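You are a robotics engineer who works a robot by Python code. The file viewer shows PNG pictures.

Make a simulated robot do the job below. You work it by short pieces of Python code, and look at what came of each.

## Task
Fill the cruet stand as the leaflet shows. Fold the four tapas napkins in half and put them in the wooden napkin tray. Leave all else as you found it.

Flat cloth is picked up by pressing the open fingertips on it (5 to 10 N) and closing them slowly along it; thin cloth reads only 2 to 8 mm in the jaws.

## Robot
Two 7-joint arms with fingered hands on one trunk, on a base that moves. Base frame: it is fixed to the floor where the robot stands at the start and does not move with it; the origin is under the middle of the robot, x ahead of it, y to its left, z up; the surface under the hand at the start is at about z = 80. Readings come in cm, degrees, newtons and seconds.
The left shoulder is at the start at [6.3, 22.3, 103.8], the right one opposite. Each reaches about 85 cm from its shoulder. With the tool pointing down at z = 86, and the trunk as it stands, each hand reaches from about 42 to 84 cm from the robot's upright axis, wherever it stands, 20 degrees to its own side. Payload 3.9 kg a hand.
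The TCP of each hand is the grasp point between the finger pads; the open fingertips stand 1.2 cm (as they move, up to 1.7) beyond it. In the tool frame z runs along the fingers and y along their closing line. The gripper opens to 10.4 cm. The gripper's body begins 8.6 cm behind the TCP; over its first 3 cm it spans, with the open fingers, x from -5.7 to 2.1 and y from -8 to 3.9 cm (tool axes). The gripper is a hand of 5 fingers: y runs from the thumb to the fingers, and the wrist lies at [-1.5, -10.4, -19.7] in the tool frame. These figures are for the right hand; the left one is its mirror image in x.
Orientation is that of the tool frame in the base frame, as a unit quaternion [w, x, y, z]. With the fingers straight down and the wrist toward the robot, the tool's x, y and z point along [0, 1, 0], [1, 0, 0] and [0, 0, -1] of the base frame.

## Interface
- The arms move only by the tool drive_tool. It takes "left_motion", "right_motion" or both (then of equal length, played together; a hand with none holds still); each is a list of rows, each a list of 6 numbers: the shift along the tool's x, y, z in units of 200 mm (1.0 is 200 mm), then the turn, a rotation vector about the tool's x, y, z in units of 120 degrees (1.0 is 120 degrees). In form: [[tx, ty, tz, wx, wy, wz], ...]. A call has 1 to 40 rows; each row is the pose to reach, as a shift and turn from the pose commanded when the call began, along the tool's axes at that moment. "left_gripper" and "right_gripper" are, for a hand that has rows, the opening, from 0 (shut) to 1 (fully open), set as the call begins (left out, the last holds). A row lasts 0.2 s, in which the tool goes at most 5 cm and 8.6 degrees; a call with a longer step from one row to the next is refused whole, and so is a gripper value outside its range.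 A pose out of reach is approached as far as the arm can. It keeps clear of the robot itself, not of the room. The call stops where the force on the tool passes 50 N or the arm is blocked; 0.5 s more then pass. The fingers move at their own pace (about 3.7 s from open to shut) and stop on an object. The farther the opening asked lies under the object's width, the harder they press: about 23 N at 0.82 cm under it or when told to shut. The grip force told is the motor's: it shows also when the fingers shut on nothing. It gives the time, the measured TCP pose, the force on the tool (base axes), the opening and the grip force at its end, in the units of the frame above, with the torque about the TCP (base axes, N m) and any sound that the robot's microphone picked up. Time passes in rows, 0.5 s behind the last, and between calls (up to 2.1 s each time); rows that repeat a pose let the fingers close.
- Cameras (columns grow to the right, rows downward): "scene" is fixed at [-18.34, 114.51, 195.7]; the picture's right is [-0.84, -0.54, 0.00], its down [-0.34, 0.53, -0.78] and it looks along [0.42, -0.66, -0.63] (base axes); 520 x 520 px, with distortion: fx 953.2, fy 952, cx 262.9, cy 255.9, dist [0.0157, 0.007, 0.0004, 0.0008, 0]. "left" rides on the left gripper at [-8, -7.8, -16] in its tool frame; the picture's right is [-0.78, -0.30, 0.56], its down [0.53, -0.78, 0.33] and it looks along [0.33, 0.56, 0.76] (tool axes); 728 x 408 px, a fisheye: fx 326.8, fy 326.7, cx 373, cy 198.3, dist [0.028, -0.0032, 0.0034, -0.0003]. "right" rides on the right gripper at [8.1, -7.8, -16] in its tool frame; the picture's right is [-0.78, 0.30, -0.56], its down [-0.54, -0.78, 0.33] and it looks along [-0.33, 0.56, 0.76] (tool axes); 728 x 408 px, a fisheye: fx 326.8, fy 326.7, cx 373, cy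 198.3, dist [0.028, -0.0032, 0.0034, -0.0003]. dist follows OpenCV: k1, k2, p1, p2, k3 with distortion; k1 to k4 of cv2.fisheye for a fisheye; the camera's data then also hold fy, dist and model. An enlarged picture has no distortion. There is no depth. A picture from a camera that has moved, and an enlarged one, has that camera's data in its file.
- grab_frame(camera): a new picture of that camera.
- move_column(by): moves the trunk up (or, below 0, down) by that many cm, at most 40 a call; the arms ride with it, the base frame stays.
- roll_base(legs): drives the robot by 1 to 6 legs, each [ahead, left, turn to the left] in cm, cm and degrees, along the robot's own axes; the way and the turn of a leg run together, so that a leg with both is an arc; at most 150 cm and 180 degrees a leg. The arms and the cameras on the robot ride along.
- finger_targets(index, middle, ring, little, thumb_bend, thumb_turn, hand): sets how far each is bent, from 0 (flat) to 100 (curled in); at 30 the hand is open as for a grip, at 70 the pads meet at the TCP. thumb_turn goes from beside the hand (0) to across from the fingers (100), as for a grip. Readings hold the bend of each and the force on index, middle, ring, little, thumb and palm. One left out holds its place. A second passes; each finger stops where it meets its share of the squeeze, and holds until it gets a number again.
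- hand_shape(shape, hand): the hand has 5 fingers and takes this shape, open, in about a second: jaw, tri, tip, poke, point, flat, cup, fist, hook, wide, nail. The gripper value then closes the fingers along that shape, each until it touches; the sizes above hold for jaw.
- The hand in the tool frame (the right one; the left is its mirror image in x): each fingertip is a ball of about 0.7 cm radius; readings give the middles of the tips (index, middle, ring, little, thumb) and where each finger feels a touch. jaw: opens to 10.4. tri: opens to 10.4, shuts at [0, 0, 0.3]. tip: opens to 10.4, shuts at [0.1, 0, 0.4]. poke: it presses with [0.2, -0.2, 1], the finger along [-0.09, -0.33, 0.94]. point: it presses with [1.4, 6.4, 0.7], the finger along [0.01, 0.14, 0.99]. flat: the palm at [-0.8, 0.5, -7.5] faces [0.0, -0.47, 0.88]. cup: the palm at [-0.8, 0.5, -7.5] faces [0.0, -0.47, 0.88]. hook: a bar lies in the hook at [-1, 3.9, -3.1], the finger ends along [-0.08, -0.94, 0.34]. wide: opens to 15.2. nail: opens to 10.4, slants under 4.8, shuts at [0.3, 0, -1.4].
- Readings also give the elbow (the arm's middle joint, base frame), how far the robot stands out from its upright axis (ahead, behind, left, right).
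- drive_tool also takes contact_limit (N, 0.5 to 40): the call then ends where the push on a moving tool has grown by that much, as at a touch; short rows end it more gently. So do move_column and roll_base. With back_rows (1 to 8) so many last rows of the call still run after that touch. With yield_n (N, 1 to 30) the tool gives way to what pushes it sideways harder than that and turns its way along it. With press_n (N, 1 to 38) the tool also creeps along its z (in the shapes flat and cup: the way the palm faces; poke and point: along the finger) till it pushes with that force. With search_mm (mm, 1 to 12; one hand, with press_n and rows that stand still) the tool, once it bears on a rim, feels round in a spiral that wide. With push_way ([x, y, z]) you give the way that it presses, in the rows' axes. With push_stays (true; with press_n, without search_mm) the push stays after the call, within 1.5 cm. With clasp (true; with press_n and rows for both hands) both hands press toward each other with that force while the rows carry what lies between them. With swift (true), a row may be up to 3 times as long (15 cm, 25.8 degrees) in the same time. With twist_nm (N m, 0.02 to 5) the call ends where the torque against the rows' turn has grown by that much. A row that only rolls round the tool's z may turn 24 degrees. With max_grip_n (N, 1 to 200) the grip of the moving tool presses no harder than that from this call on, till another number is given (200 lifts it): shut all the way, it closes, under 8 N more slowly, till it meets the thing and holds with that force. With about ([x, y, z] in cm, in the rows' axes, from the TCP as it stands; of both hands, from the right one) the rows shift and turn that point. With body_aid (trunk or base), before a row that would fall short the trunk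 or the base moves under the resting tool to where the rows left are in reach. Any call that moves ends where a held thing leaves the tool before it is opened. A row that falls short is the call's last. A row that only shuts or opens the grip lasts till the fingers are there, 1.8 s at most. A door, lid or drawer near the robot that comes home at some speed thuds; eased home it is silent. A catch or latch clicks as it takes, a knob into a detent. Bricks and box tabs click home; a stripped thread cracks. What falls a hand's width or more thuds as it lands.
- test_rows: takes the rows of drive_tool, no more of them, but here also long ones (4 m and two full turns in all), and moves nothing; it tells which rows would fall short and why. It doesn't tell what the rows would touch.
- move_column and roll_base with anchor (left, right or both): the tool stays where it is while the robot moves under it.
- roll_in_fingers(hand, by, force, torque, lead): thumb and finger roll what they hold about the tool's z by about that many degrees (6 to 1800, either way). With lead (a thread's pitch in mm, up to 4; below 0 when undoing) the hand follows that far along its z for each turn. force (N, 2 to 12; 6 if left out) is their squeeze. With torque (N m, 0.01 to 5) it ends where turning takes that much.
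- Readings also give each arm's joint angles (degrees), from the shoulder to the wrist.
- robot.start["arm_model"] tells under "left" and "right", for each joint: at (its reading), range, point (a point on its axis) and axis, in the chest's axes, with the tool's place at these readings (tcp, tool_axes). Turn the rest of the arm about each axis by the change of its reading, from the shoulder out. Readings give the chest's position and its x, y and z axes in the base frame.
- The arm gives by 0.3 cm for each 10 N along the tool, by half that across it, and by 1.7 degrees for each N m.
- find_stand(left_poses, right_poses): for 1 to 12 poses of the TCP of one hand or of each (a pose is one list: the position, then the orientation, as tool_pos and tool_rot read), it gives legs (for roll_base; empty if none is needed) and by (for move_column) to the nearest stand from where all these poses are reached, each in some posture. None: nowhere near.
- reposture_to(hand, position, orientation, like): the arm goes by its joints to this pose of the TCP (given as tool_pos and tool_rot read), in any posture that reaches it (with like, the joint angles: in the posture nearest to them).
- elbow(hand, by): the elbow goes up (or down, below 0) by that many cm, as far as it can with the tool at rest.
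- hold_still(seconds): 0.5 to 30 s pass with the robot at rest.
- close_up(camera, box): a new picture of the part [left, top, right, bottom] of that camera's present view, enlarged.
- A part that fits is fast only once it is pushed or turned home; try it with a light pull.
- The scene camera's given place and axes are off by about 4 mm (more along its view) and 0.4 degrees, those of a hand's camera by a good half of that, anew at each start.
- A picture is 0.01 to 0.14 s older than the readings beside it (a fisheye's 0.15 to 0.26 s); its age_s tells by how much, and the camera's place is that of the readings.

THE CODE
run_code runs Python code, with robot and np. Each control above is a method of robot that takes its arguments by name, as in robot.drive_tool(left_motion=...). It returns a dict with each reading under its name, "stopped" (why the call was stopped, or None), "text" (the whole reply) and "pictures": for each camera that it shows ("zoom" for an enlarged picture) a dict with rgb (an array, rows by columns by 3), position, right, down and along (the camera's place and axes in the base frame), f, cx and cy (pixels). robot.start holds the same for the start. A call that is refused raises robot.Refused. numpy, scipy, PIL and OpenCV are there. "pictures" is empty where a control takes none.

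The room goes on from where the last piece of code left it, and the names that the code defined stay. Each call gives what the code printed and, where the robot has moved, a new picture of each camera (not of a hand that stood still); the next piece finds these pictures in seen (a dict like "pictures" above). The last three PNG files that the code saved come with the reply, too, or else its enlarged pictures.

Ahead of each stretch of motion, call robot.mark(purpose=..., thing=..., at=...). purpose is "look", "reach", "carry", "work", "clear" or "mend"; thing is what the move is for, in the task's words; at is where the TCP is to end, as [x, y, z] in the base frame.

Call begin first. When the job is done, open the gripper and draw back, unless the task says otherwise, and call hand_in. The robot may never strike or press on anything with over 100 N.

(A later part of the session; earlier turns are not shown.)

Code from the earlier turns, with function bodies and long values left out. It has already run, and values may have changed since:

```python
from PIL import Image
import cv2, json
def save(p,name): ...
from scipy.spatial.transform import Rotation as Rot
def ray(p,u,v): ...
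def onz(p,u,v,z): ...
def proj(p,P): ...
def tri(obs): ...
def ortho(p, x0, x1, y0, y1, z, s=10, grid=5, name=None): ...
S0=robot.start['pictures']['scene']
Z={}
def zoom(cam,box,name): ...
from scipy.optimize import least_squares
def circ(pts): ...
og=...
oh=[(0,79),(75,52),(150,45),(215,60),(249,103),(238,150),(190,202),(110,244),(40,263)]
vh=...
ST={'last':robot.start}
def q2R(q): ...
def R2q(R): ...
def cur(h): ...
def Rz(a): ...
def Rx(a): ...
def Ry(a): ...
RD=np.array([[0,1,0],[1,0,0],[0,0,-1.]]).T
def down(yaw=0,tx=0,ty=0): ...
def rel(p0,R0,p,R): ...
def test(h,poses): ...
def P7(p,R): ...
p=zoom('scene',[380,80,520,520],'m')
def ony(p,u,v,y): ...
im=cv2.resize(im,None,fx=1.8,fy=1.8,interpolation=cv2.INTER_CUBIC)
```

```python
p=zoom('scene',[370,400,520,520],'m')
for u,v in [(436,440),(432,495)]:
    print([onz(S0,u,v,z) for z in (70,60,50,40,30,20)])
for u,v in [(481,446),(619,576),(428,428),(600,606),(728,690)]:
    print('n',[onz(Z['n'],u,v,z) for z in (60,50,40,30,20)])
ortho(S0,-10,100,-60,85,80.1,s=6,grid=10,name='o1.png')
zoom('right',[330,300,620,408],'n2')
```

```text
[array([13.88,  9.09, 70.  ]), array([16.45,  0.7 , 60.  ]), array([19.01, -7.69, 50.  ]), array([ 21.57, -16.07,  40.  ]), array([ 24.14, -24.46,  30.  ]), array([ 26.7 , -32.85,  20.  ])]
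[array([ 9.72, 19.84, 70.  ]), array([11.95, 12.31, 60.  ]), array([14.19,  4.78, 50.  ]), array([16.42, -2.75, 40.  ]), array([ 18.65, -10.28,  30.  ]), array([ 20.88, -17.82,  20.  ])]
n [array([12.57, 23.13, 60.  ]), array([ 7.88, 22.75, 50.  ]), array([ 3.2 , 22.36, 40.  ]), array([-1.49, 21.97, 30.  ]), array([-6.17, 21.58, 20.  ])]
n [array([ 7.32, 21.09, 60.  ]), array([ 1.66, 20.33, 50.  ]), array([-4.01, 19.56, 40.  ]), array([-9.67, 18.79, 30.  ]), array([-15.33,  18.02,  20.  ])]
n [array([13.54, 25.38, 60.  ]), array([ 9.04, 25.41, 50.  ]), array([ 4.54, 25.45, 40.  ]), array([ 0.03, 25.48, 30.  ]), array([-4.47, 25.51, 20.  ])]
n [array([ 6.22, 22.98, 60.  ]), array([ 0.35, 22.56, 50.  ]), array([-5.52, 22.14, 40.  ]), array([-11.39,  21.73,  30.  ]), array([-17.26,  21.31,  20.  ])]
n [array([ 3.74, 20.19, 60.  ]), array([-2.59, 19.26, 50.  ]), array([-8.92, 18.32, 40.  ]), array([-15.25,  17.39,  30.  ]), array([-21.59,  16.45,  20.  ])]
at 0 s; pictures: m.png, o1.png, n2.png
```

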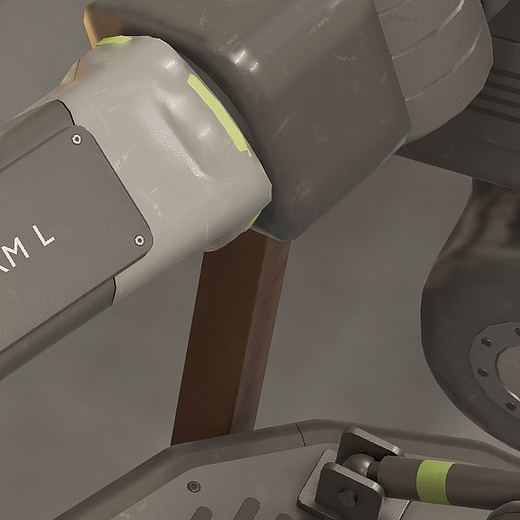

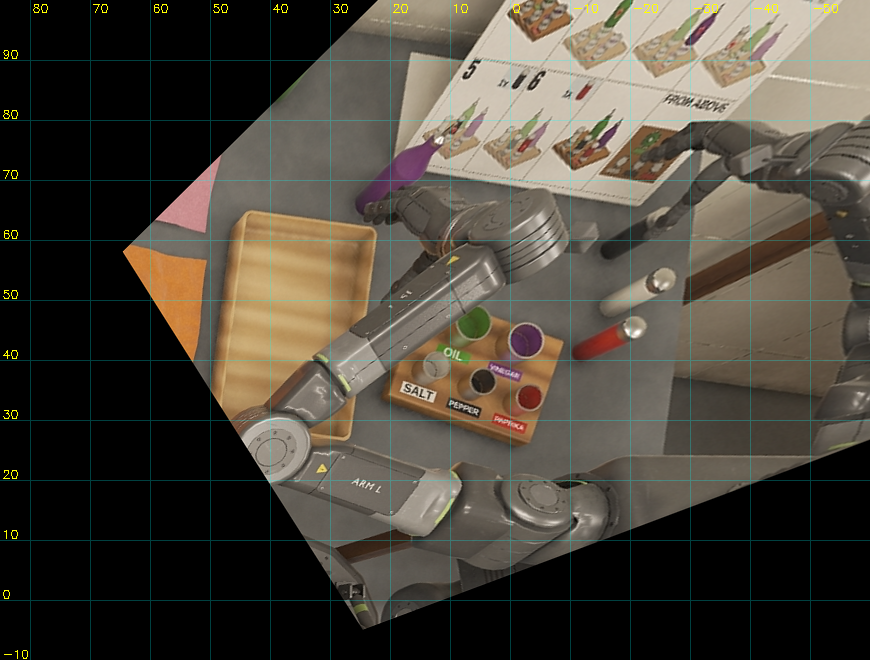

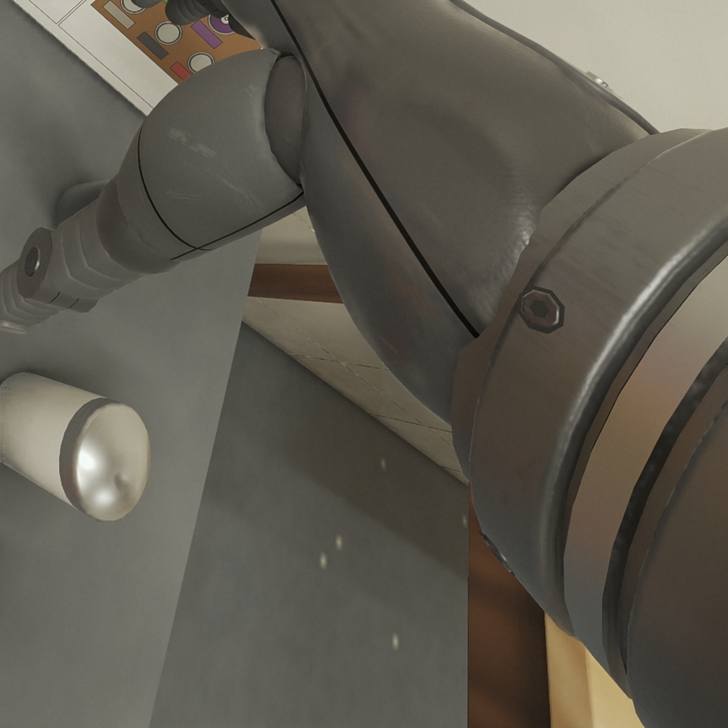

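```python
for u,v in [(194,487),(300,422),(170,447),(55,518),(518,440),(215,440),(245,250)]:
    print((u,v),[onz(Z['m'],u,v,z) for z in (55,50,45,40,35,30,20)])
for u,v in [(481,446),(619,576),(630,622),(600,606),(728,690),(428,428)]:
    print('n',[onz(Z['n'],u,v,z) for z in (55,50,45,40,35,30,20)])
AM=robot.start['arm_model']
def fk(h,q,full=False):
    m=AM[h]; T=np.eye(4); pts=[]
    for i in range(7):
        a=np.array(m['axis'][i]);a=a/np.linalg.norm(a);c=np.array(m['point'][i])
        pts.append(T[:3,:3]@c+T[:3,3])
        Rm=Rot.from_rotvec(a*np.radians(q[i]-m['at'][i])).as_matrix()
        Ti=np.eye(4);Ti[:3,:3]=Rm;Ti[:3,3]=c-Rm@c;T=T@Ti
    p=T[:3,:3]@np.array(m['tcp'])+T[:3,3];R=T[:3,:3]@np.array(m['tool_axes']).T
    return (p,R,np.array(pts)) if full else (p,R)
def chest(base=None):
    r=ST['last'];c=np.array(r['chest position'],float);A=np.array(r['chest axes'],float).T
    if base is not None:
        b=r['robot x, y, heading'];Rr=Rz(base[2]-b[2])
        c=Rr@(c-np.array([b[0],b[1],0]))+np.array([base[0],base[1],base[3] if len(base)>3 else 0]);A=Rr@A
    return c,A
def ik(h,p,R,q0=None,base=None,w=0.02):
    c,A=chest(base);pl=A.T@(np.array(p,float)-c);Rl=A.T@R
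    if q0 is None:q0=np.array(ST['last'][h+'_joint angles'],float)
    rg=np.array(AM[h]['range']);lo=rg[:,0]+2;hi=rg[:,1]-2
    if True: lo[3]=22
    def f(q):
        pp,RR=fk(h,q);return np.r_[pp-pl,Rot.from_matrix(RR@Rl.T).as_rotvec()*30,w*0.1*(q-q0)]
    s=least_squares(f,np.clip(q0,lo+.1,hi-.1),bounds=(lo,hi))
    pts=fk(h,s.x,True)[2]@A.T+c
    return s.x,float(np.linalg.norm(s.fun[:6])),pts
def ikpath(h,poses,base=None,q0=None,n=4,verbose=True):
    out=[]
    from scipy.spatial.transform import Slerp
    prev=None
    for p,R in poses:
        p=np.array(p,float)
        if prev is None: q0,e,pts=ik(h,p,R,q0,base)
        else:
            sl=Slerp([0,1],Rot.from_matrix([prev[1],R]));em=0
            for t in np.linspace(0,1,n+1)[1:]:
                q0,e,pts=ik(h,prev[0]+(p-prev[0])*t,sl(t).as_matrix(),q0,base);em=max(em,e)
            e=em
        prev=(p,R);out.append((q0,e,pts))
        if verbose: print(h[0],p,'err %.1f'%e,np.round(q0),'elbow',np.round(pts[3]),'wrist',np.round(pts[5]))
    return out
for b in [(5,15,-15),(3,10,-20),(0,15,-25)]:
    print(b); ikpath('left',[([55,36,102],down(b[2])),([85,38,102],down(0)),([85,38,92],down(0)),([60,25,104],down(-20)),([44,8.3,100],down(-40)),([44,8.3,94],down(-40)),([66.4,22.3,100],down(-20)),([66.4,22.3,92],down(-20)),([41,-.3,100],down(-50)),([41,-.3,94],down(-50))],base=b)
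```

```text
(194, 487) [array([12.41, 12.51, 55.  ]), array([13.5 ,  8.89, 50.  ]), array([14.59,  5.26, 45.  ]), array([15.68,  1.64, 40.  ]), array([16.78, -1.99, 35.  ]), array([17.87, -5.61, 30.  ]), array([ 20.05, -12.86,  20.  ])]
(300, 422) [array([ 9.48,  5.89, 55.  ]), array([10.47,  2.03, 50.  ]), array([11.45, -1.83, 45.  ]), array([12.44, -5.69, 40.  ]), array([13.43, -9.55, 35.  ]), array([ 14.42, -13.41,  30.  ]), array([ 16.4 , -21.13,  20.  ])]
(170, 447) [array([14.49, 10.92, 55.  ]), array([15.65,  7.24, 50.  ]), array([16.82,  3.56, 45.  ]), array([17.99, -0.12, 40.  ]), array([19.15, -3.8 , 35.  ]), array([20.32, -7.48, 30.  ]), array([ 22.65, -14.84,  20.  ])]
(55, 518) [array([17.52, 17.97, 55.  ]), array([18.8 , 14.54, 50.  ]), array([20.07, 11.11, 45.  ]), array([21.35,  7.68, 40.  ]), array([22.62,  4.25, 35.  ]), array([23.9 ,  0.82, 30.  ]), array([26.45, -6.04, 20.  ])]
(518, 440) [array([-0.45,  0.93, 55.  ]), array([ 0.19, -3.11, 50.  ]), array([ 0.82, -7.14, 45.  ]), array([  1.46, -11.18,  40.  ]), array([  2.09, -15.22,  35.  ]), array([  2.73, -19.25,  30.  ]), array([  4.  , -27.33,  20.  ])]
(215, 440) [array([12.72,  9.29, 55.  ]), array([13.82,  5.55, 50.  ]), array([14.92,  1.81, 45.  ]), array([16.03, -1.93, 40.  ]), array([17.13, -5.67, 35.  ]), array([18.24, -9.41, 30.  ]), array([ 20.44, -16.89,  20.  ])]
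(245, 250) [array([16.59, -3.09, 55.  ]), array([17.83, -7.27, 50.  ]), array([ 19.07, -11.44,  45.  ]), array([ 20.32, -15.62,  40.  ]), array([ 21.56, -19.8 ,  35.  ]), array([ 22.8 , -23.98,  30.  ]), array([ 25.28, -32.34,  20.  ])]
n [array([10.23, 22.94, 55.  ]), array([ 7.88, 22.75, 50.  ]), array([ 5.54, 22.55, 45.  ]), array([ 3.2 , 22.36, 40.  ]), array([ 0.86, 22.16, 35.  ]), array([-1.49, 21.97, 30.  ]), array([-6.17, 21.58, 20.  ])]
n [array([ 4.49, 20.71, 55.  ]), array([ 1.66, 20.33, 50.  ]), array([-1.17, 19.94, 45.  ]), array([-4.01, 19.56, 40.  ]), array([-6.84, 19.18, 35.  ]), array([-9.67, 18.79, 30.  ]), array([-15.33,  18.02,  20.  ])]
n [array([ 2.74, 21.86, 55.  ]), array([-0.24, 21.58, 50.  ]), array([-3.23, 21.29, 45.  ]), array([-6.21, 21.01, 40.  ]), array([-9.19, 20.72, 35.  ]), array([-12.17,  20.43,  30.  ]), array([-18.13,  19.86,  20.  ])]
n [array([ 3.29, 22.77, 55.  ]), array([ 0.35, 22.56, 50.  ]), array([-2.58, 22.35, 45.  ]), array([-5.52, 22.14, 40.  ]), array([-8.45, 21.94, 35.  ]), array([-11.39,  21.73,  30.  ]), array([-17.26,  21.31,  20.  ])]
n [array([ 0.58, 19.73, 55.  ]), array([-2.59, 19.26, 50.  ]), array([-5.76, 18.79, 45.  ]), array([-8.92, 18.32, 40.  ]), array([-12.09,  17.85,  35.  ]), array([-15.25,  17.39,  30.  ]), array([-21.59,  16.45,  20.  ])]
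n [array([11.29, 25.4 , 55.  ]), array([ 9.04, 25.41, 50.  ]), array([ 6.79, 25.43, 45.  ]), array([ 4.54, 25.45, 40.  ]), array([ 2.28, 25.46, 35.  ]), array([ 0.03, 25.48, 30.  ]), array([-4.47, 25.51, 20.  ])]
(5, 15, -15)
l [ 55.  36. 102.] err 0.0 [  84.   70.  -31.  122.   80. -105.   42.] elbow [ 36.  61. 102.] wrist [ 45.  40. 122.]
l [ 85.  38. 102.] err 0.0 [106.  33. -50.  38.  49. -83.  11.] elbow [ 48.  44. 108.] wrist [ 75.  40. 122.]
l [85. 38. 92.] err 0.0 [ 92.  39. -49.  51.  49. -77.  18.] elbow [ 47.  47. 101.] wrist [ 75.  40. 112.]
l [ 60.  25. 104.] err 0.0 [  95.   47.  -42.  109.   70. -108.   43.] elbow [ 45.  51. 103.] wrist [ 51.  30. 124.]
l [ 44.    8.3 100. ] err 0.0 [  97.   23.  -50.  126.   72. -111.   65.] elbow [ 49.  38. 103.] wrist [ 37.  16. 120.]
l [44.   8.3 94. ] err 0.0 [  89.   26.  -56.  132.   64. -107.   65.] elbow [49. 40. 99.] wrist [ 37.  16. 114.]
l [ 66.4  22.3 100. ] err 0.0 [ 93.  43. -49.  98.  63. -98.  37.] elbow [ 46.  49. 102.] wrist [ 57.  27. 120.]
l [66.4 22.3 92. ] err 0.0 [ 83.  47. -51. 104.  58. -90.  40.] elbow [45. 51. 98.] wrist [ 57.  27. 112.]
l [ 41.   -0.3 100. ] err 0.0 [  99.   10.  -56.  118.   68. -106.   61.] elbow [ 49.  31. 104.] wrist [ 35.   9. 120.]
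l [41.  -0.3 94. ] err 0.0 [  92.   13.  -62.  122.   61. -102.   62.] elbow [ 49.  32. 100.] wrist [ 35.   9. 114.]
(3, 10, -20)
l [ 55.  36. 102.] err 0.0 [ 79.  91. -32. 117.  91. -89.  26.] elbow [ 28.  59. 105.] wrist [ 46.  41. 122.]
l [ 85.  38. 102.] err 0.0 [109.  40. -51.  30.  50. -80.   2.] elbow [ 47.  39. 109.] wrist [ 75.  40. 122.]
l [85. 38. 92.] err 0.0 [ 93.  47. -49.  45.  53. -74.  10.] elbow [ 46.  43. 102.] wrist [ 75.  40. 112.]
l [ 60.  25. 104.] err 0.0 [  94.   63.  -41.  109.   75. -103.   36.] elbow [ 41.  50. 103.] wrist [ 51.  30. 124.]
l [ 44.    8.3 100. ] err 0.0 [  97.   41.  -47.  133.   80. -107.   62.] elbow [ 47.  40. 104.] wrist [ 37.  16. 120.]
l [44.   8.3 94. ] err 0.0 [  89.   45.  -52.  138.   71. -102.   62.] elbow [ 46.  41. 100.] wrist [ 37.  16. 114.]
l [ 66.4  22.3 100. ] err 0.0 [ 92.  57. -48.  99.  68. -95.  32.] elbow [ 43.  48. 102.] wrist [ 57.  27. 120.]
l [66.4 22.3 92. ] err 0.0 [ 81.  62. -50. 105.  64. -85.  35.] elbow [41. 50. 99.] wrist [ 57.  27. 112.]
l [ 41.   -0.3 100. ] err 0.0 [ 100.   27.  -54.  126.   76. -104.   61.] elbow [ 49.  31. 105.] wrist [ 35.   9. 120.]
l [41.  -0.3 94. ] err 0.0 [  93.   29.  -59.  131.   67. -100.   62.] elbow [ 49.  33. 101.] wrist [ 35.   9. 114.]
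(0, 15, -25)
l [ 55.  36. 102.] err 0.0 [ 78.  89. -30. 115.  89. -90.  26.] elbow [ 31.  61. 105.] wrist [ 46.  42. 122.]
l [ 85.  38. 102.] err 0.1 [112.  38. -50.  22.  47. -77.   2.] elbow [ 46.  39. 110.] wrist [ 74.  39. 122.]
l [85. 38. 92.] err 0.0 [ 95.  46. -48.  40.  50. -73.  11.] elbow [ 46.  43. 103.] wrist [ 75.  40. 112.]
l [ 60.  25. 104.] err 0.0 [  94.   61.  -42.  106.   71. -105.   38.] elbow [ 42.  51. 103.] wrist [ 51.  30. 124.]
l [ 44.    8.3 100. ] err 0.0 [  96.   39.  -48.  127.   74. -109.   61.] elbow [ 47.  39. 103.] wrist [ 37.  16. 120.]
l [44.   8.3 94. ] err 0.0 [  87.   42.  -52.  132.   66. -104.   61.] elbow [46. 41. 99.] wrist [ 37.  16. 114.]
l [ 66.4  22.3 100. ] err 0.0 [ 92.  55. -47.  95.  64. -96.  33.] elbow [ 44.  48. 102.] wrist [ 57.  27. 120.]
l [66.4 22.3 92. ] err 0.0 [ 81.  59. -49. 101.  61. -86.  37.] elbow [42. 50. 99.] wrist [ 57.  27. 112.]
l [ 41.   -0.3 100. ] err 0.0 [  98.   25.  -54.  119.   70. -105.   58.] elbow [ 48.  31. 104.] wrist [ 35.   9. 120.]
l [41.  -0.3 94. ] err 0.0 [  91.   28.  -59.  124.   63. -101.   59.] elbow [ 47.  33. 100.] wrist [ 35.   9. 114.]
at 0 s; pictures: none, as the robot has not moved
```

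```python
OBS=[]  # (name, camkey, picture, u, v)
def add(name,cam,key,u,v): OBS.append((name,cam,Z[key],u,v))
for n,l in {
 'ptip':[('left','a',447,226),('right','i',97,104),('scene','c',222,60)],
 'pinkFR':[('left','a',170,520),('right','i',247,196)],
 'leaf':[('left','a',609,371),('right','i',493,586)],
 'oilFR':[('left','g',558,468),('right','h',51,298),('scene','d',174,241)],
 'oilNR':[('left','g',624,547),('scene','d',193,259)],
 'oilFL':[('left','g',159,539),('scene','d',89,288)],
 'oilNL':[('left','g',199,610)],
 'vinNR':[('right','h',213,541),('scene','d',316,187)],
 'vinNL':[('right','h',43,439),('scene','d',233,237)],
 'vinFR':[('right','h',292,455),('scene','d',302,170)],
 'vinFL':[('right','h',143,360),('scene','d',215,219),('left','b',677,122)],
 'saltFL':[('left','n',368,87),('scene','d',133,400)],
 'saltFR':[('left','n',542,81),('scene','d',222,350)],
 'saltNR':[('left','n',572,124),('scene','d',242,369)],
 'saltNL':[('left','n',386,125),('scene','d',155,421)],
 'pepFL':[('left','n',626,77),('scene','d',252,329)],
 'pepNL':[('left','n',660,122),('scene','d',273,350)],
 }.items():
    for c,k,u,v in l: add(n,c,k,u,v)
CAL={c:np.zeros(6) for c in ('left','right','scene')}
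def corr(p,cam,cal=None):
    cal=CAL[cam] if cal is None else cal
    A=np.array([p['right'],p['down'],p['along']],float).T
    U,_,Vt=np.linalg.svd(A);A=U@Vt
    A2=A@Rot.from_rotvec(np.radians(cal[3:])).as_matrix()
    q=dict(p);q['position']=np.array(p['position'])+A@cal[:3];q['right'],q['down'],q['along']=A2.T
    return q
PTS={}
FLAT=[[n for n in ['oilFR','oilNR','oilFL','oilNL','vinNR','vinNL','vinFR','vinFL','saltFL','saltFR','saltNR','saltNL','pepFL','pepNL','papNL','papNR','papFL','papFR','pepNR','pepFR']],['pinkFR','leaf']]
def ba(sig=0.04):
    names=sorted({o[0] for o in OBS if sum(1 for q in OBS if q[0]==o[0])>1})
    x0=np.r_[np.concatenate([CAL[c] for c in ('left','right','scene')]),np.concatenate([tri([(o[2],o[3],o[4]) for o in OBS if o[0]==n])[0] for n in names])]
    ci={'left':0,'right':6,'scene':12}
    def f(x):
        r=[]
        for n,c,p,u,v in OBS:
            if n not in names: continue
            X=x[18+3*names.index(n):][:3];o,d=ray(corr(p,c,x[ci[c]:ci[c]+6]),u,v)
            e=(X-o)-d*np.dot(X-o,d);r+=list(e/(sig*(1.5 if c=='scene' else 1)+0.02))
        r+=list(x[:3]/.15)+list(x[3:6]/.2)+list(x[6:9]/.15)+list(x[9:12]/.2)+list(x[12:15]/np.array([.4,.4,.8]))+list(x[15:18]/.4)
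        for g in FLAT:
            zs=np.array([x[18+3*names.index(n)+2] for n in g if n in names]);r+=list((zs-zs.mean())/0.03)
        return np.array(r)
    s=least_squares(f,x0)
    for c in ci: CAL[c]=s.x[ci[c]:ci[c]+6]
    for i,n in enumerate(names): PTS[n]=s.x[18+3*i:21+3*i]
    print('rms',np.sqrt(np.mean(s.fun**2)),'max',np.abs(s.fun).max());print(CAL);print(PTS)
    return s
s=ba()
```

```text
rms 0.6459960301726111 max 2.3586276464870437
{'left': array([-0.  , -0.1 , -0.1 ,  0.24, -0.04,  0.03]), 'right': array([-0.14, -0.02,  0.06, -0.08, -0.04, -0.01]), 'scene': array([ 0.25, -0.02, -0.18,  0.45,  0.18, -0.32])}
{'leaf': array([72.45, 18.11, 80.5 ]), 'oilFL': array([41.76, 12.05, 82.44]), 'oilFR': array([39.89,  6.57, 82.45]), 'oilNR': array([38.25,  7.15, 82.44]), 'pepFL': array([32.94, 10.23, 82.45]), 'pepNL': array([31.29, 10.86, 82.45]), 'pinkFR': array([88.04, 45.47, 80.5 ]), 'ptip': array([66.23, 22.07, 96.29]), 'saltFL': array([35.53, 17.87, 82.45]), 'saltFR': array([33.59, 12.38, 82.44]), 'saltNL': array([33.81, 18.5 , 82.45]), 'saltNR': array([31.95, 12.97, 82.45]), 'vinFL': array([38.86,  3.53, 82.44]), 'vinFR': array([36.91, -2.04, 82.44]), 'vinNL': array([37.22,  4.19, 82.43]), 'vinNR': array([35.35, -1.43, 82.46])}
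at 0 s; pictures: none, as the robot has not moved
```

```python
for z in (84,84.3,84.6,84.9):
    print(z,circ([onz(corr(Z['g'],'left'),u,v,z) for u,v in og])[:2],circ([onz(corr(Z['h'],'right'),u,v,z) for u,v in oh])[:2],circ([onz(corr(Z['h'],'right'),u,v,z) for u,v in vh])[:2])
a=ortho(corr(Z['d'],'scene'),27,49,-6,21,84.6,s=30,grid=1,name='o1.png')
b=ortho(corr(Z['b'],'left'),27,49,-6,21,84.6,s=30,grid=1,name='o2.png')
```

```text
84 (array([44.16,  7.91]), np.float64(3.0356480621557345)) (array([43.73,  8.48]), np.float64(3.1135205059367452)) (array([40.88, -0.19]), np.float64(3.0520657958634145))
84.3 (array([44.09,  8.09]), np.float64(3.00499692513328)) (array([43.81,  8.36]), np.float64(3.0769224555175785)) (array([40.99, -0.2 ]), np.float64(3.016190118260544))
84.6 (array([44.03,  8.26]), np.float64(2.9743457881105466)) (array([43.88,  8.25]), np.float64(3.0403244050978455)) (array([41.1 , -0.22]), np.float64(2.980314440657264))
84.9 (array([43.96,  8.43]), np.float64(2.943694651087707)) (array([43.96,  8.13]), np.float64(3.0037263546786086)) (array([41.21, -0.24]), np.float64(2.944438763054431))
at 0 s; pictures: o1.png, o2.png
```

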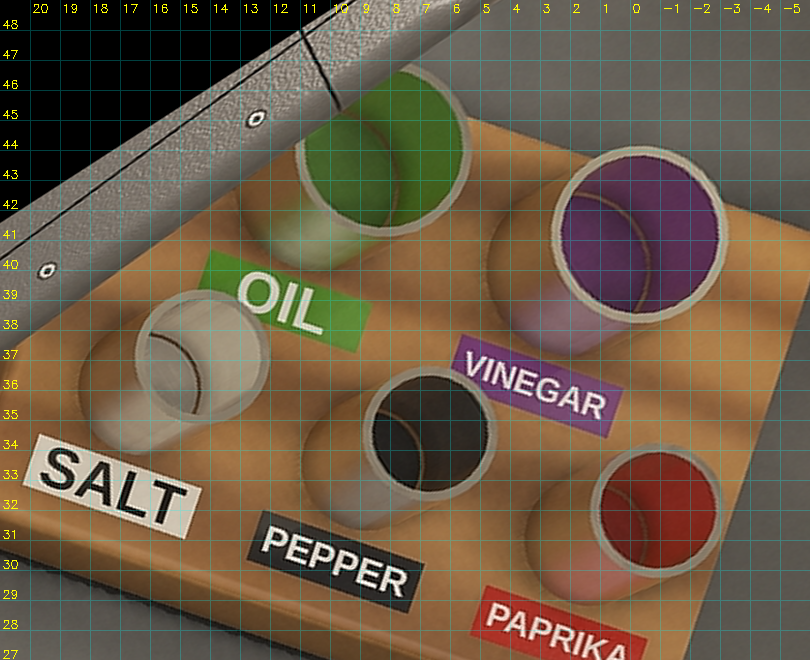

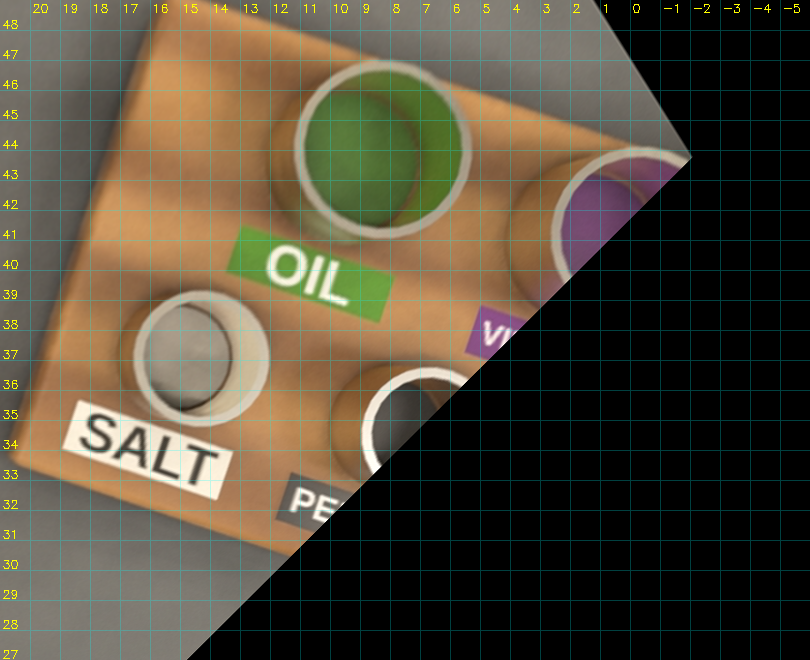

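```python
RING={'oil':(44.0,8.25),'vin':(41.17,-0.3),'salt':(37.1,14.25),'pep':(34.55,6.67),'pap':(31.98,-0.92)}
def cyl(obs,x0):
    rays=[ray(p,u,v) for p,u,v in obs]
    def f(x):
        r=[]
        for o,d in rays:
            n=np.array([-d[1],d[0]]);n/=np.linalg.norm(n);r.append(abs(n@(x[:2]-o[:2]))-x[2])
        return r
    s=least_squares(f,x0);return s.x,np.round(s.fun,2)
cs=lambda k:corr(Z[k],'scene');cl=lambda k:corr(Z[k],'left');cr=lambda k:corr(Z[k],'right')
def zat(p,u,v,xy):
    o,d=ray(p,u,v);t=np.dot(np.array(xy)-o[:2],d[:2])/np.dot(d[:2],d[:2]);return o+t*d
print('purple',cyl([(cs('c'),174,260),(cs('c'),186,390),(cs('c'),311,235),(cl('a'),485,425),(cl('a'),545,515),(cl('a'),600,362),(cl('a'),645,462),(cr('i'),165,420),(cr('i'),270,578),(cr('i'),355,470),(cr('i'),397,585)],[66.3,22.2,2.4]))
print('green',cyl([(cl('a'),150,432),(cl('a'),222,492),(cl('a'),215,378),(cl('a'),280,445),(cr('i'),205,80),(cr('i'),278,275),(cr('i'),352,170),(cr('i'),387,320)],[85,38,2.4]))
print('salt',cyl([(cs('e'),255,220),(cs('e'),251,300),(cs('e'),337,220),(cs('e'),331,305),(cr('n2'),30,376),(cr('n2'),95,396),(cr('n2'),5,466),(cr('n2'),55,497),(cr('f'),650,256),(cr('f'),630,304)],[49,-16,1.7]))
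print('pap',cyl([(cs('e'),356,330),(cs('e'),349,415),(cs('e'),440,330),(cs('e'),431,420),(cr('f'),516,420),(cr('f'),533,478),(cr('f'),568,368),(cr('f'),590,402)],[42,-11,1.7]))
print('pep',onz(cs('e'),113,263,80.4), onz(cs('e'),290,333,80.4),onz(cs('e'),389,446,80.4))
print('pep line',[onz(cs('e'),u,v,z) for u,v,z in [(75,235,80.4),(151,235,80.4)]])
```

```text
purple (array([66.25, 22.07,  2.49]), array([-0.04,  0.09,  0.05,  0.  , -0.01,  0.02, -0.01, -0.  , -0.05,
       -0.02, -0.03]))
green (array([85.27, 37.92,  2.48]), array([ 0.04, -0.08,  0.  , -0.04,  0.02,  0.02,  0.05, -0.01]))
salt (array([ 49.04, -18.64,   1.79]), array([ 0.05,  0.02,  0.02,  0.03, -0.12, -0.05,  0.02,  0.01,  0.11,
       -0.08]))
pap (array([ 41.45, -14.04,   1.78]), array([ 0.01,  0.03,  0.03,  0.  , -0.04,  0.  ,  0.01, -0.05]))
pep [ 57.68 -17.32  80.4 ] [ 48.25 -17.19  80.4 ] [ 40.7  -12.55  80.4 ]
pep line [array([ 60.28, -18.21,  80.4 ]), array([ 57.31, -20.13,  80.4 ])]
at 0 s; pictures: none, as the robot has not moved
```

```python
print('salt top',zat(cs('e'),298,168,(49.04,-18.64)),'cap band top',zat(cs('e'),258,186,(49.04,-18.64)),'cap bottom',zat(cs('e'),258,198,(49.04,-18.64)))
print('salt top tri',tri([(cs('e'),300,166),(cr('n2'),124,480)]))
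print('neck',[zat(cs('c'),u,v,(66.25,22.07)) for u,v in [(201,165),(263,160),(199,132),(262,130),(203,121),(255,118),(171,232),(222,60)]])
print('green tip',zat(cl('a'),68,298,(85.27,37.92)))
b=(2,14,-22)
ikpath('left',[([55,36,102],down(b[2])),([85.3,38,100],down(-5)),([85.3,38,92],down(-5)),([85.3,38,99],down(-5)),([60,30,101],down(-20)),([44,8.3,100],down(-45)),([44,8.3,94],down(-45)),([66.4,22.3,100],down(-25)),([66.4,22.3,92],down(-25)),([41,-.3,100],down(-55)),([41,-.3,94],down(-55))],base=b)
ikpath('right',[([52,-16.5,94],down(b[2])),([49,-18.6,88],down(0)),([49,-18.6,96],down(0)),([35,-5,96],down(10)),([37.1,14.3,96],down(25)),([37.1,14.3,90],down(25)),([58.5,-18.8,88],down(0)),([34.5,6.7,90],down(15)),([41.5,-14,88],down(0)),([32,-1,90],down(5))],base=b);
```

```text
salt top [ 49.1  -18.61  88.41] cap band top [ 50.63 -17.81  87.3 ] cap bottom [ 50.6  -17.82  86.64]
salt top tri (array([ 48.76, -18.39,  88.94]), [0.18089348146430584, 0.1808934814643197])
neck [array([67.06, 22.83, 91.63]), array([65.44, 21.34, 91.55]), array([67.02, 22.79, 93.16]), array([65.39, 21.29, 92.94]), array([66.89, 22.67, 93.64]), array([65.54, 21.43, 93.52]), array([68.02, 23.76, 88.68]), array([66.24, 22.06, 96.3 ])]
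green tip [85.26 37.95 96.3 ]
l [ 55.  36. 102.] err 0.0 [ 77.  86. -28. 118.  88. -93.  30.] elbow [ 32.  61. 104.] wrist [ 46.  41. 122.]
l [ 85.3  38.  100. ] err 0.0 [106.  40. -48.  32.  50. -79.   0.] elbow [ 47.  42. 108.] wrist [ 75.  40. 120.]
l [85.3 38.  92. ] err 0.0 [ 93.  45. -46.  43.  53. -74.   6.] elbow [ 47.  44. 102.] wrist [ 75.  40. 112.]
l [85.3 38.  99. ] err 0.0 [104.  41. -48.  34.  51. -79.   1.] elbow [ 47.  42. 107.] wrist [ 75.  40. 119.]
l [ 60.  30. 101.] err 0.0 [ 87.  70. -39. 112.  75. -98.  35.] elbow [ 39.  56. 102.] wrist [ 51.  35. 121.]
l [ 44.    8.3 100. ] err 0.0 [  96.   38.  -49.  128.   77. -106.   58.] elbow [ 48.  40. 103.] wrist [ 38.  17. 120.]
l [44.   8.3 94. ] err 0.0 [  88.   41.  -53.  134.   69. -101.   58.] elbow [47. 42. 99.] wrist [ 38.  17. 114.]
l [ 66.4  22.3 100. ] err 0.0 [ 92.  54. -48.  97.  67. -94.  29.] elbow [ 44.  49. 102.] wrist [ 58.  28. 120.]
l [66.4 22.3 92. ] err 0.0 [ 81.  59. -49. 102.  64. -84.  32.] elbow [43. 51. 99.] wrist [ 58.  28. 112.]
l [ 41.   -0.3 100. ] err 0.0 [  99.   23.  -55.  120.   73. -102.   55.] elbow [ 49.  32. 104.] wrist [ 36.   9. 120.]
l [41.  -0.3 94. ] err 0.0 [ 92.  26. -60. 125.  65. -98.  56.] elbow [ 49.  33. 100.] wrist [ 36.   9. 114.]
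r [ 52.  -16.5  94. ] err 0.0 [  94.   28.  -63.   99. -127.   98. -120.] elbow [ 22. -33. 101.] wrist [ 42. -14. 114.]
r [ 49.  -18.6  88. ] err 0.0 [  85.   41.  -62.  107. -120.   81. -142.] elbow [ 15. -37.  98.] wrist [ 39. -20. 108.]
r [ 49.  -18.6  96. ] err 0.0 [  94.   38.  -58.  103. -113.   89. -144.] elbow [ 17. -36. 102.] wrist [ 39. -20. 116.]
r [35. -5. 96.] err 0.0 [  96.   34.  -57.  134. -105.   99. -119.] elbow [ 19. -35. 103.] wrist [ 25.  -8. 116.]
r [37.1 14.3 96. ] err 0.0 [ 102.    1.  -67.  118. -113.   96. -115.] elbow [ 30. -20. 105.] wrist [ 28.   9. 116.]
r [37.1 14.3 90. ] err 0.0 [  96.    3.  -75.  122. -121.   92. -113.] elbow [ 30. -21. 102.] wrist [ 28.   9. 110.]
r [ 58.5 -18.8  88. ] err 0.0 [  93.   29.  -70.   82. -117.   72. -150.] elbow [ 22. -33. 100.] wrist [ 48. -20. 108.]
r [34.5  6.7 90. ] err 0.0 [  96.   14.  -72.  134. -119.   98. -105.] elbow [ 27. -27. 102.] wrist [ 25.   3. 110.]
r [ 41.5 -14.   88. ] err 0.0 [  89.   46.  -68.  125. -119.   84. -127.] elbow [ 13. -38. 100.] wrist [ 31. -16. 108.]
r [32. -1. 90.] err 0.5 [  96.   27.  -70.  142. -115.  101. -100.] elbow [ 22. -33. 102.] wrist [ 22.  -3. 110.]
at 0 s; pictures: none, as the robot has not moved
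```

```python
from scipy.interpolate import PchipInterpolator, CubicSpline
from scipy.spatial.transform import Slerp
def show(r,hands=('left','right')):
    print('t',r.get('time'),'stopped:',r['stopped'])
    for h in hands:
        if h+'_tool_pos' in r:
            R=q2R(r[h+'_tool_rot'])
            print(' ',h,r[h+'_tool_pos'],'yaw %.1f'%np.degrees(np.arctan2(R[1,1],R[0,1])),'z',np.round(R[:,2],3),'F',r[h+'_contact_force'],'gap',r[h+'_finger_gap'],'grip',r[h+'_gripper_force'],'ff',r[h+'_finger forces'],'q',r[h+'_joint angles'])
def upd(r):
    d=dict(ST['last']);d.update({k:v for k,v in r.items() if k not in('pictures',)});ST['last']=d;return r
def curve(h,wps,start=None):
    p0,R0=start if start is not None else cur(h)
    P=[p0]+[np.array(w[0],float) for w in wps];Rs=[R0]
    for w in wps: Rs.append(Rs[-1] if w[1] is None else w[1])
    P=np.array(P);rv=np.array([Rot.from_matrix(R@R0.T).as_rotvec() for R in Rs])
    d=np.maximum(np.linalg.norm(np.diff(P,axis=0),axis=1),np.degrees(np.linalg.norm(np.diff(rv,axis=0),axis=1))*0.5)+1e-3
    s=np.r_[0,np.cumsum(d)];f=PchipInterpolator(s,np.c_[P,rv])
    ss=np.linspace(0,s[-1],400);X=f(ss)
    return X,R0
def sample(X,R0,v,w=7.5,n=None,ease=2.0,vend=None):
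    dl=np.maximum(np.linalg.norm(np.diff(X[:,:3],axis=0),axis=1)/v,np.degrees(np.linalg.norm(np.diff(X[:,3:],axis=0),axis=1))/w)+1e-9
    T=np.r_[0,np.cumsum(dl)];need=int(np.ceil(T[-1]+ease))
    if n is None: return need
    t=np.linspace(0,1,n*20+1);e=min(0.5,max(ease/n,1e-3));vel=np.minimum(1,np.minimum(t,1-t)/e+0.02)
    u=np.r_[0,np.cumsum((vel[1:]+vel[:-1])/2)];u=u/u[-1]*T[-1];u=u[20::20]
    Y=np.array([np.interp(u,T,X[:,i]) for i in range(6)]).T
    return [(y[:3],Rot.from_rotvec(y[3:]).as_matrix()@R0) for y in Y]
def plan(left=None,right=None,v=3.5,w=7.0,hold=0,nmin=1,ease=2.0):
    C={h:curve(h,wp) for h,wp in (('left',left),('right',right)) if wp is not None}
    n=max([nmin]+[sample(*c,v,w,ease=ease) for c in C.values()])
    out={}
    for h,c in C.items():
        p0,R0=cur(h);ps=sample(*c,v,w,n,ease=ease);ps+=[ps[-1]]*hold
        out[h+'_motion']=[rel(p0,R0,p,R) for p,R in ps]
    return out
def go(left=None,right=None,v=3.5,w=7.0,hold=0,nmin=1,ease=2.0,check=True,dry=False,**kw):
    m=plan(left,right,v,w,hold,nmin,ease)
    if check or dry:
        t=robot.test_rows(**m)['text']
        if dry: print(len(list(m.values())[0]),'rows',t);return
        if 'short' in t: raise RuntimeError(t)
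    r=upd(robot.drive_tool(**m,**kw));show(r,[h for h in('left','right') if h+'_motion' in m]);return r
robot.mark(purpose='reach',thing='oil bottle',at=[85.3,37.9,93.1])
r=upd(robot.roll_base(legs=[[0.7,14.2,-22]]));print(r['text'])
```

```text
time: 2.0
left_tool_pos: [58.01, 27.92, 97.46]
left_tool_rot: [0.001, 0.828, 0.561, -0.003]
left_contact_force: [-0.3, 0.2, 0.1]
left_ft_torque: [-0.02, -0.03, 0.01]
left_finger_gap: 10.38
left_gripper_force: 0.0
left_shape: jaw
left_bend: [30.0, 30.0, 30.0, 30.0, 30.0, 97.0]
left_finger forces: [0.0, 0.0, 0.1, 0.1, 0.0, 0.0]
left_fingertips: [[-0.64, 5.82, 0.23], [1.06, 5.85, 0.36], [2.86, 6.01, 0.02], [4.25, 5.68, -1.89], [-0.03, -5.88, 0.25]]
left_joint angles: [76.4, 71.1, -32.6, 122.3, 74.8, -96.6, 41.2]
left_elbow: [39.3, 56.6, 100.6]
right_tool_pos: [53.78, -16.54, 93.51]
right_tool_rot: [0.001, 0.828, 0.561, -0.001]
right_contact_force: [-0.1, 0.0, -0.1]
right_ft_torque: [0.0, -0.03, 0.0]
right_finger_gap: 10.38
right_gripper_force: 0.0
right_shape: jaw
right_bend: [30.0, 30.0, 30.0, 30.0, 30.0, 97.0]
right_finger forces: [0.1, 0.0, 0.1, 0.0, 0.0, 0.0]
right_fingertips: [[0.62, 5.8, 0.33], [-1.09, 5.94, 0.43], [-2.83, 5.88, 0.06], [-4.32, 5.72, -1.94], [0.0, -5.88, 0.19]]
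right_joint angles: [93.9, 28.6, -63.5, 99.8, -126.9, 97.5, -120.4]
right_elbow: [23.1, -33.2, 101.2]
trunk travel left (down, up): [-16.4, 22.8]
robot x, y, heading: [3.39, 13.96, -21.7]
stands out: [66.0, 43.0, 61.0, 44.0]
chest position: [5.84, 13.12, 104.46]
chest axes: [[0.9126, -0.3643, -0.1857], [0.3705, 0.9288, -0.0017], [0.1731, -0.0673, 0.9826]]
at 2 s; pictures: scene, right, left
```

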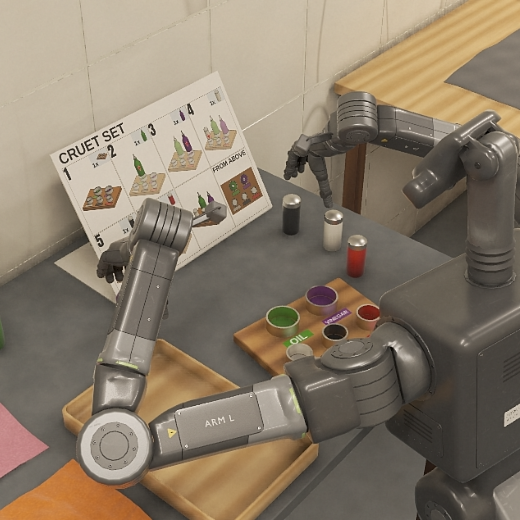

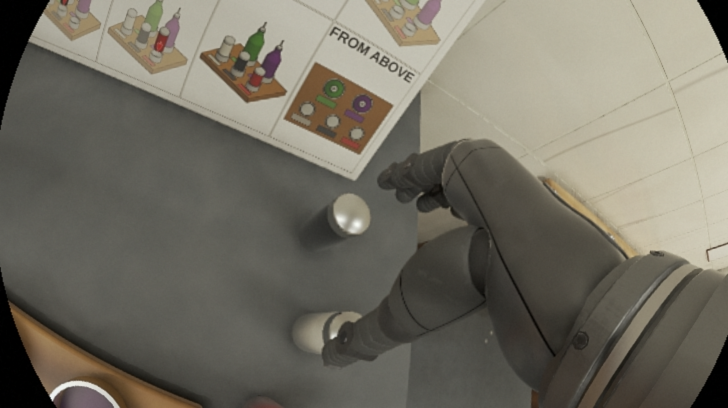

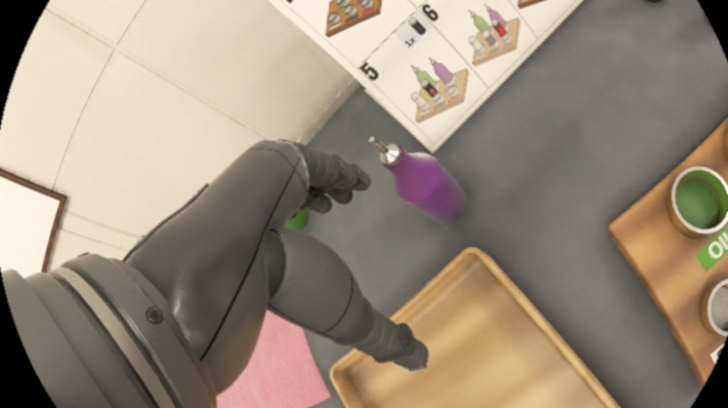

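```python
def mark(p,cam,pts,name,circles=(),scale=1):
    q=corr(p,cam);im=cv2.resize(p['rgb'],None,fx=scale,fy=scale,interpolation=cv2.INTER_CUBIC) if scale!=1 else p['rgb'].copy()
    for P in pts:
        u,v=(proj(q,P)[0]+0.5)*scale-0.5
        if abs(u)<5000 and abs(v)<5000: cv2.drawMarker(im,(int(round(u)),int(round(v))),(255,0,0),cv2.MARKER_CROSS,9,1)
    for c in circles:
        a=np.linspace(0,2*np.pi,48);uv=(proj(q,np.c_[c[0]+c[3]*np.cos(a),c[1]+c[3]*np.sin(a),np.full(48,c[2])])+0.5)*scale-0.5
        for u,v in uv:
            if abs(u)<5000 and abs(v)<5000: cv2.circle(im,(int(round(u)),int(round(v))),1,(0,255,255),-1)
    Image.fromarray(im).save(name)
RC=[(*RING[k],84.6,2.95 if k in('oil','vin') else 2.25) for k in RING]
p=zoom('left',[340,100,500,260],'a2');mark(p,'left',list(PTS.values()),'a2.png',[(66.25,22.07,80.4,2.49),(66.25,22.07,88.7,2.49)])
p=zoom('left',[650,150,728,250],'g2');mark(p,'left',list(PTS.values()),'g2.png',RC)
p=zoom('right',[270,160,420,370],'h2');mark(p,'right',list(PTS.values()),'h2.png',[(49.04,-18.64,80.4,1.78),(49.04,-18.64,87.3,1.78),(58.45,-18.8,80.4,1.78),(58.45,-18.8,87.3,1.78)])
```

```text
at 2 s; pictures: a2.png, g2.png, h2.png
```

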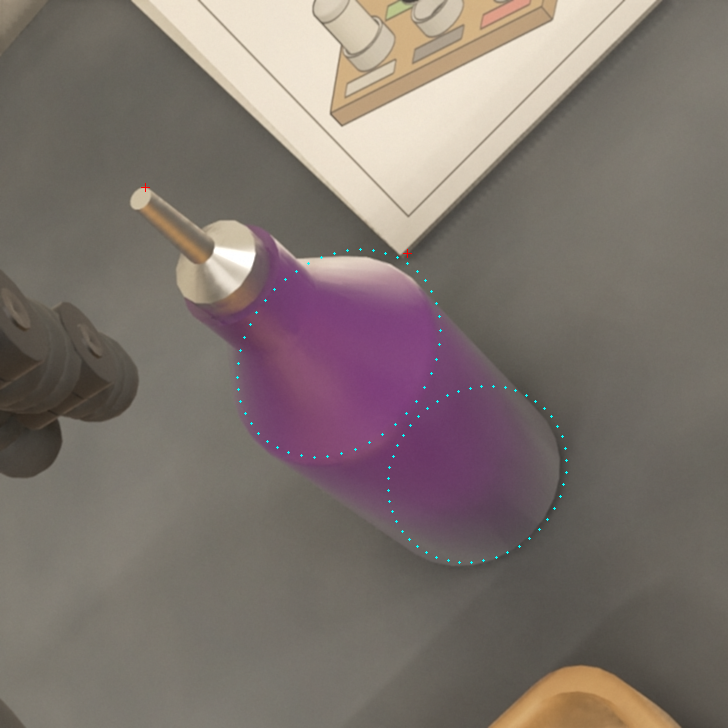

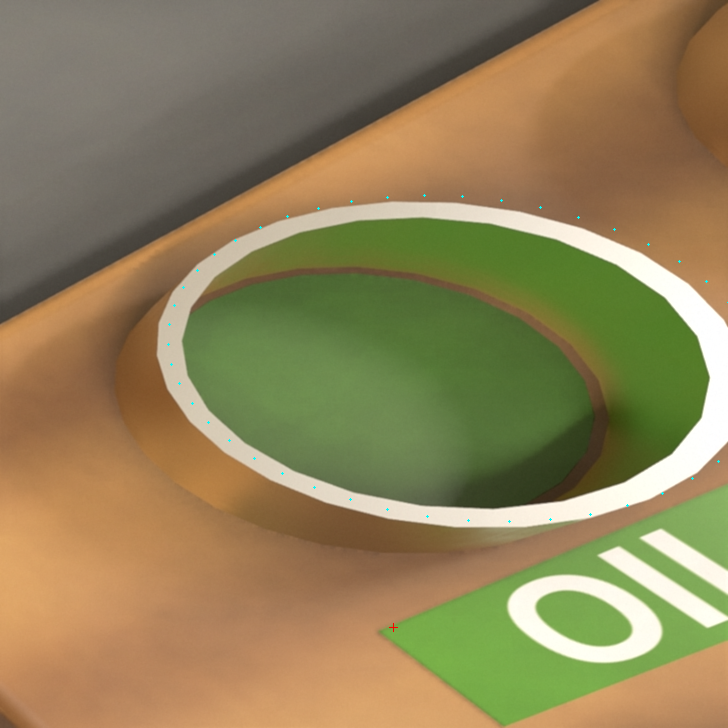

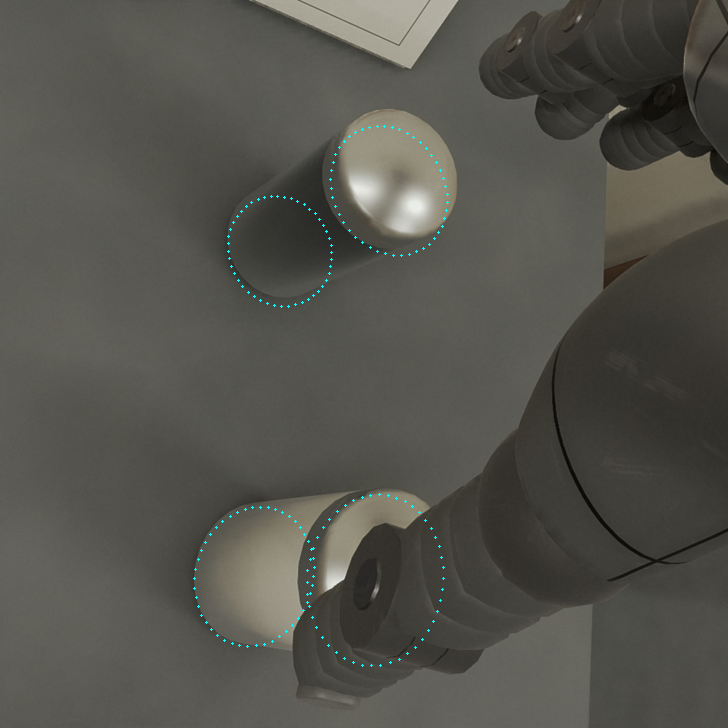

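```python
add('ptip','left','a2',141,199);add('leaf','left','a2',401,256);add('oilFL','left','g2',378,632)
s=ba()
GREEN=np.array([85.2,37.95])
Rg=down(-5)
tg=GREEN-0.2*Rg[:2,0]
Rs=down(-10)
ts=np.array([49.04,-18.64])+0.25*Rs[:2,0]
robot.mark(purpose='reach',thing='oil bottle',at=[*map(float,tg),93.1])
r=go(left=[([68,32.5,100],down(-14)),([80,36.8,100],down(-7)),([*tg,98.6],Rg)],right=[([*ts,92.5],Rs)],left_gripper=0.55,right_gripper=0.62)
print(r['left_fingertips'],r['right_fingertips'])
```

```text
rms 0.6815448275379801 max 2.371615040552655
{'left': array([-0.04, -0.28, -0.01,  0.2 , -0.12, -0.05]), 'right': array([-0.13, -0.15,  0.14,  0.05,  0.08,  0.01]), 'scene': array([ 0.22, -0.05, -0.  ,  0.47,  0.11, -0.43])}
{'leaf': array([72.74, 18.19, 80.49]), 'oilFL': array([42.02, 12.08, 82.46]), 'oilFR': array([40.14,  6.57, 82.46]), 'oilNR': array([38.5 ,  7.14, 82.46]), 'pepFL': array([33.2 , 10.21, 82.47]), 'pepNL': array([31.54, 10.84, 82.46]), 'pinkFR': array([88.33, 45.6 , 80.49]), 'ptip': array([66.41, 22.16, 96.29]), 'saltFL': array([35.76, 17.85, 82.46]), 'saltFR': array([33.84, 12.36, 82.46]), 'saltNL': array([34.05, 18.48, 82.46]), 'saltNR': array([32.2 , 12.95, 82.47]), 'vinFL': array([39.12,  3.53, 82.45]), 'vinFR': array([37.18, -2.03, 82.46]), 'vinNL': array([37.48,  4.19, 82.45]), 'vinNR': array([35.62, -1.42, 82.47])}
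t 5.4 stopped: None
  left [85.01, 37.66, 98.88] yaw -4.9 z [-0.  0. -1.] F [-0.1, 0.3, 0.2] gap 5.77 grip 0.0 ff [0.0, 0.0, 0.1, 0.0, 0.0, 0.1] q [98.5, 45.1, -41.7, 46.8, 48.4, -84.1, 6.2]
  right [48.95, -18.44, 92.57] yaw -10.1 z [-0. -0. -1.] F [0.2, 0.1, 0.1] gap 6.54 grip 0.0 ff [0.0, 0.1, 0.1, 0.0, 0.1, 0.0] q [90.2, 39.5, -60.3, 110.6, -120.2, 92.1, -129.9]
[[-0.56, 3.46, 0.37], [1.07, 3.59, 0.45], [2.6, 3.65, -0.02], [4.3, 3.86, -1.14], [0.03, -3.61, 0.31]] [[0.59, 3.9, 0.49], [-1.08, 3.97, 0.38], [-2.79, 4.06, -0.01], [-4.35, 4.21, -1.29], [0.01, -3.99, 0.26]]
at 5 s; pictures: scene, right, left
```

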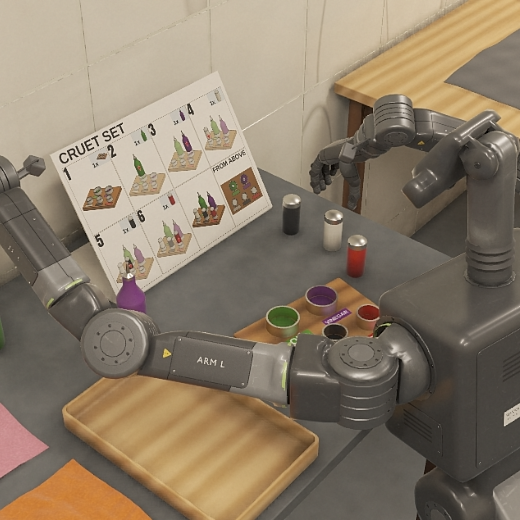

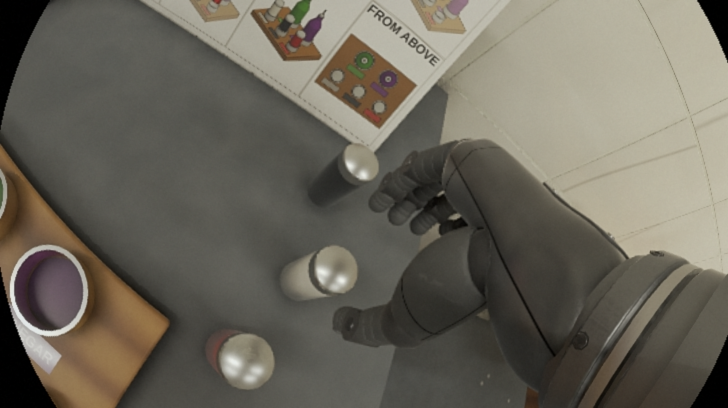

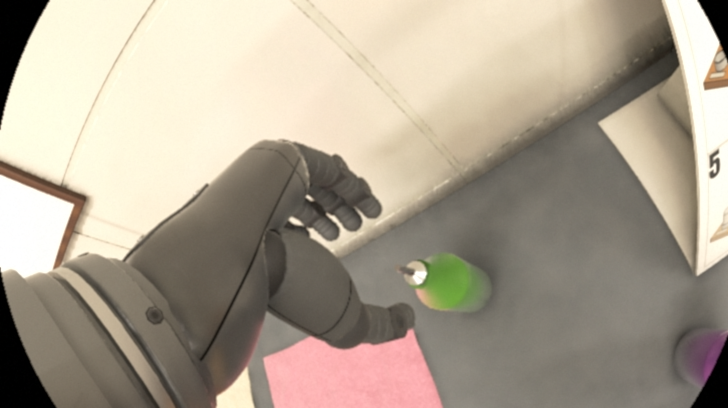

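```python
print(r['chest position'],r['robot x, y, heading'],r['time'])
p=zoom('left',[360,190,510,340],'a3');mark(p,'left',list(PTS.values())+[(85.5,38.05,96.3)],'a3.png',[(85.5,38.05,80.45,2.49),(85.5,38.05,88.7,2.49)])
p=zoom('right',[10,240,130,390],'h3');mark(p,'right',list(PTS.values()),'h3.png',RC)
p=zoom('right',[190,130,400,400],'h4');mark(p,'right',list(PTS.values()),'h4.png',[])
```

```text
[5.87, 13.04, 104.46] [3.4, 13.97, -21.8] 5.4
at 5 s; pictures: a3.png, h3.png, h4.png
```

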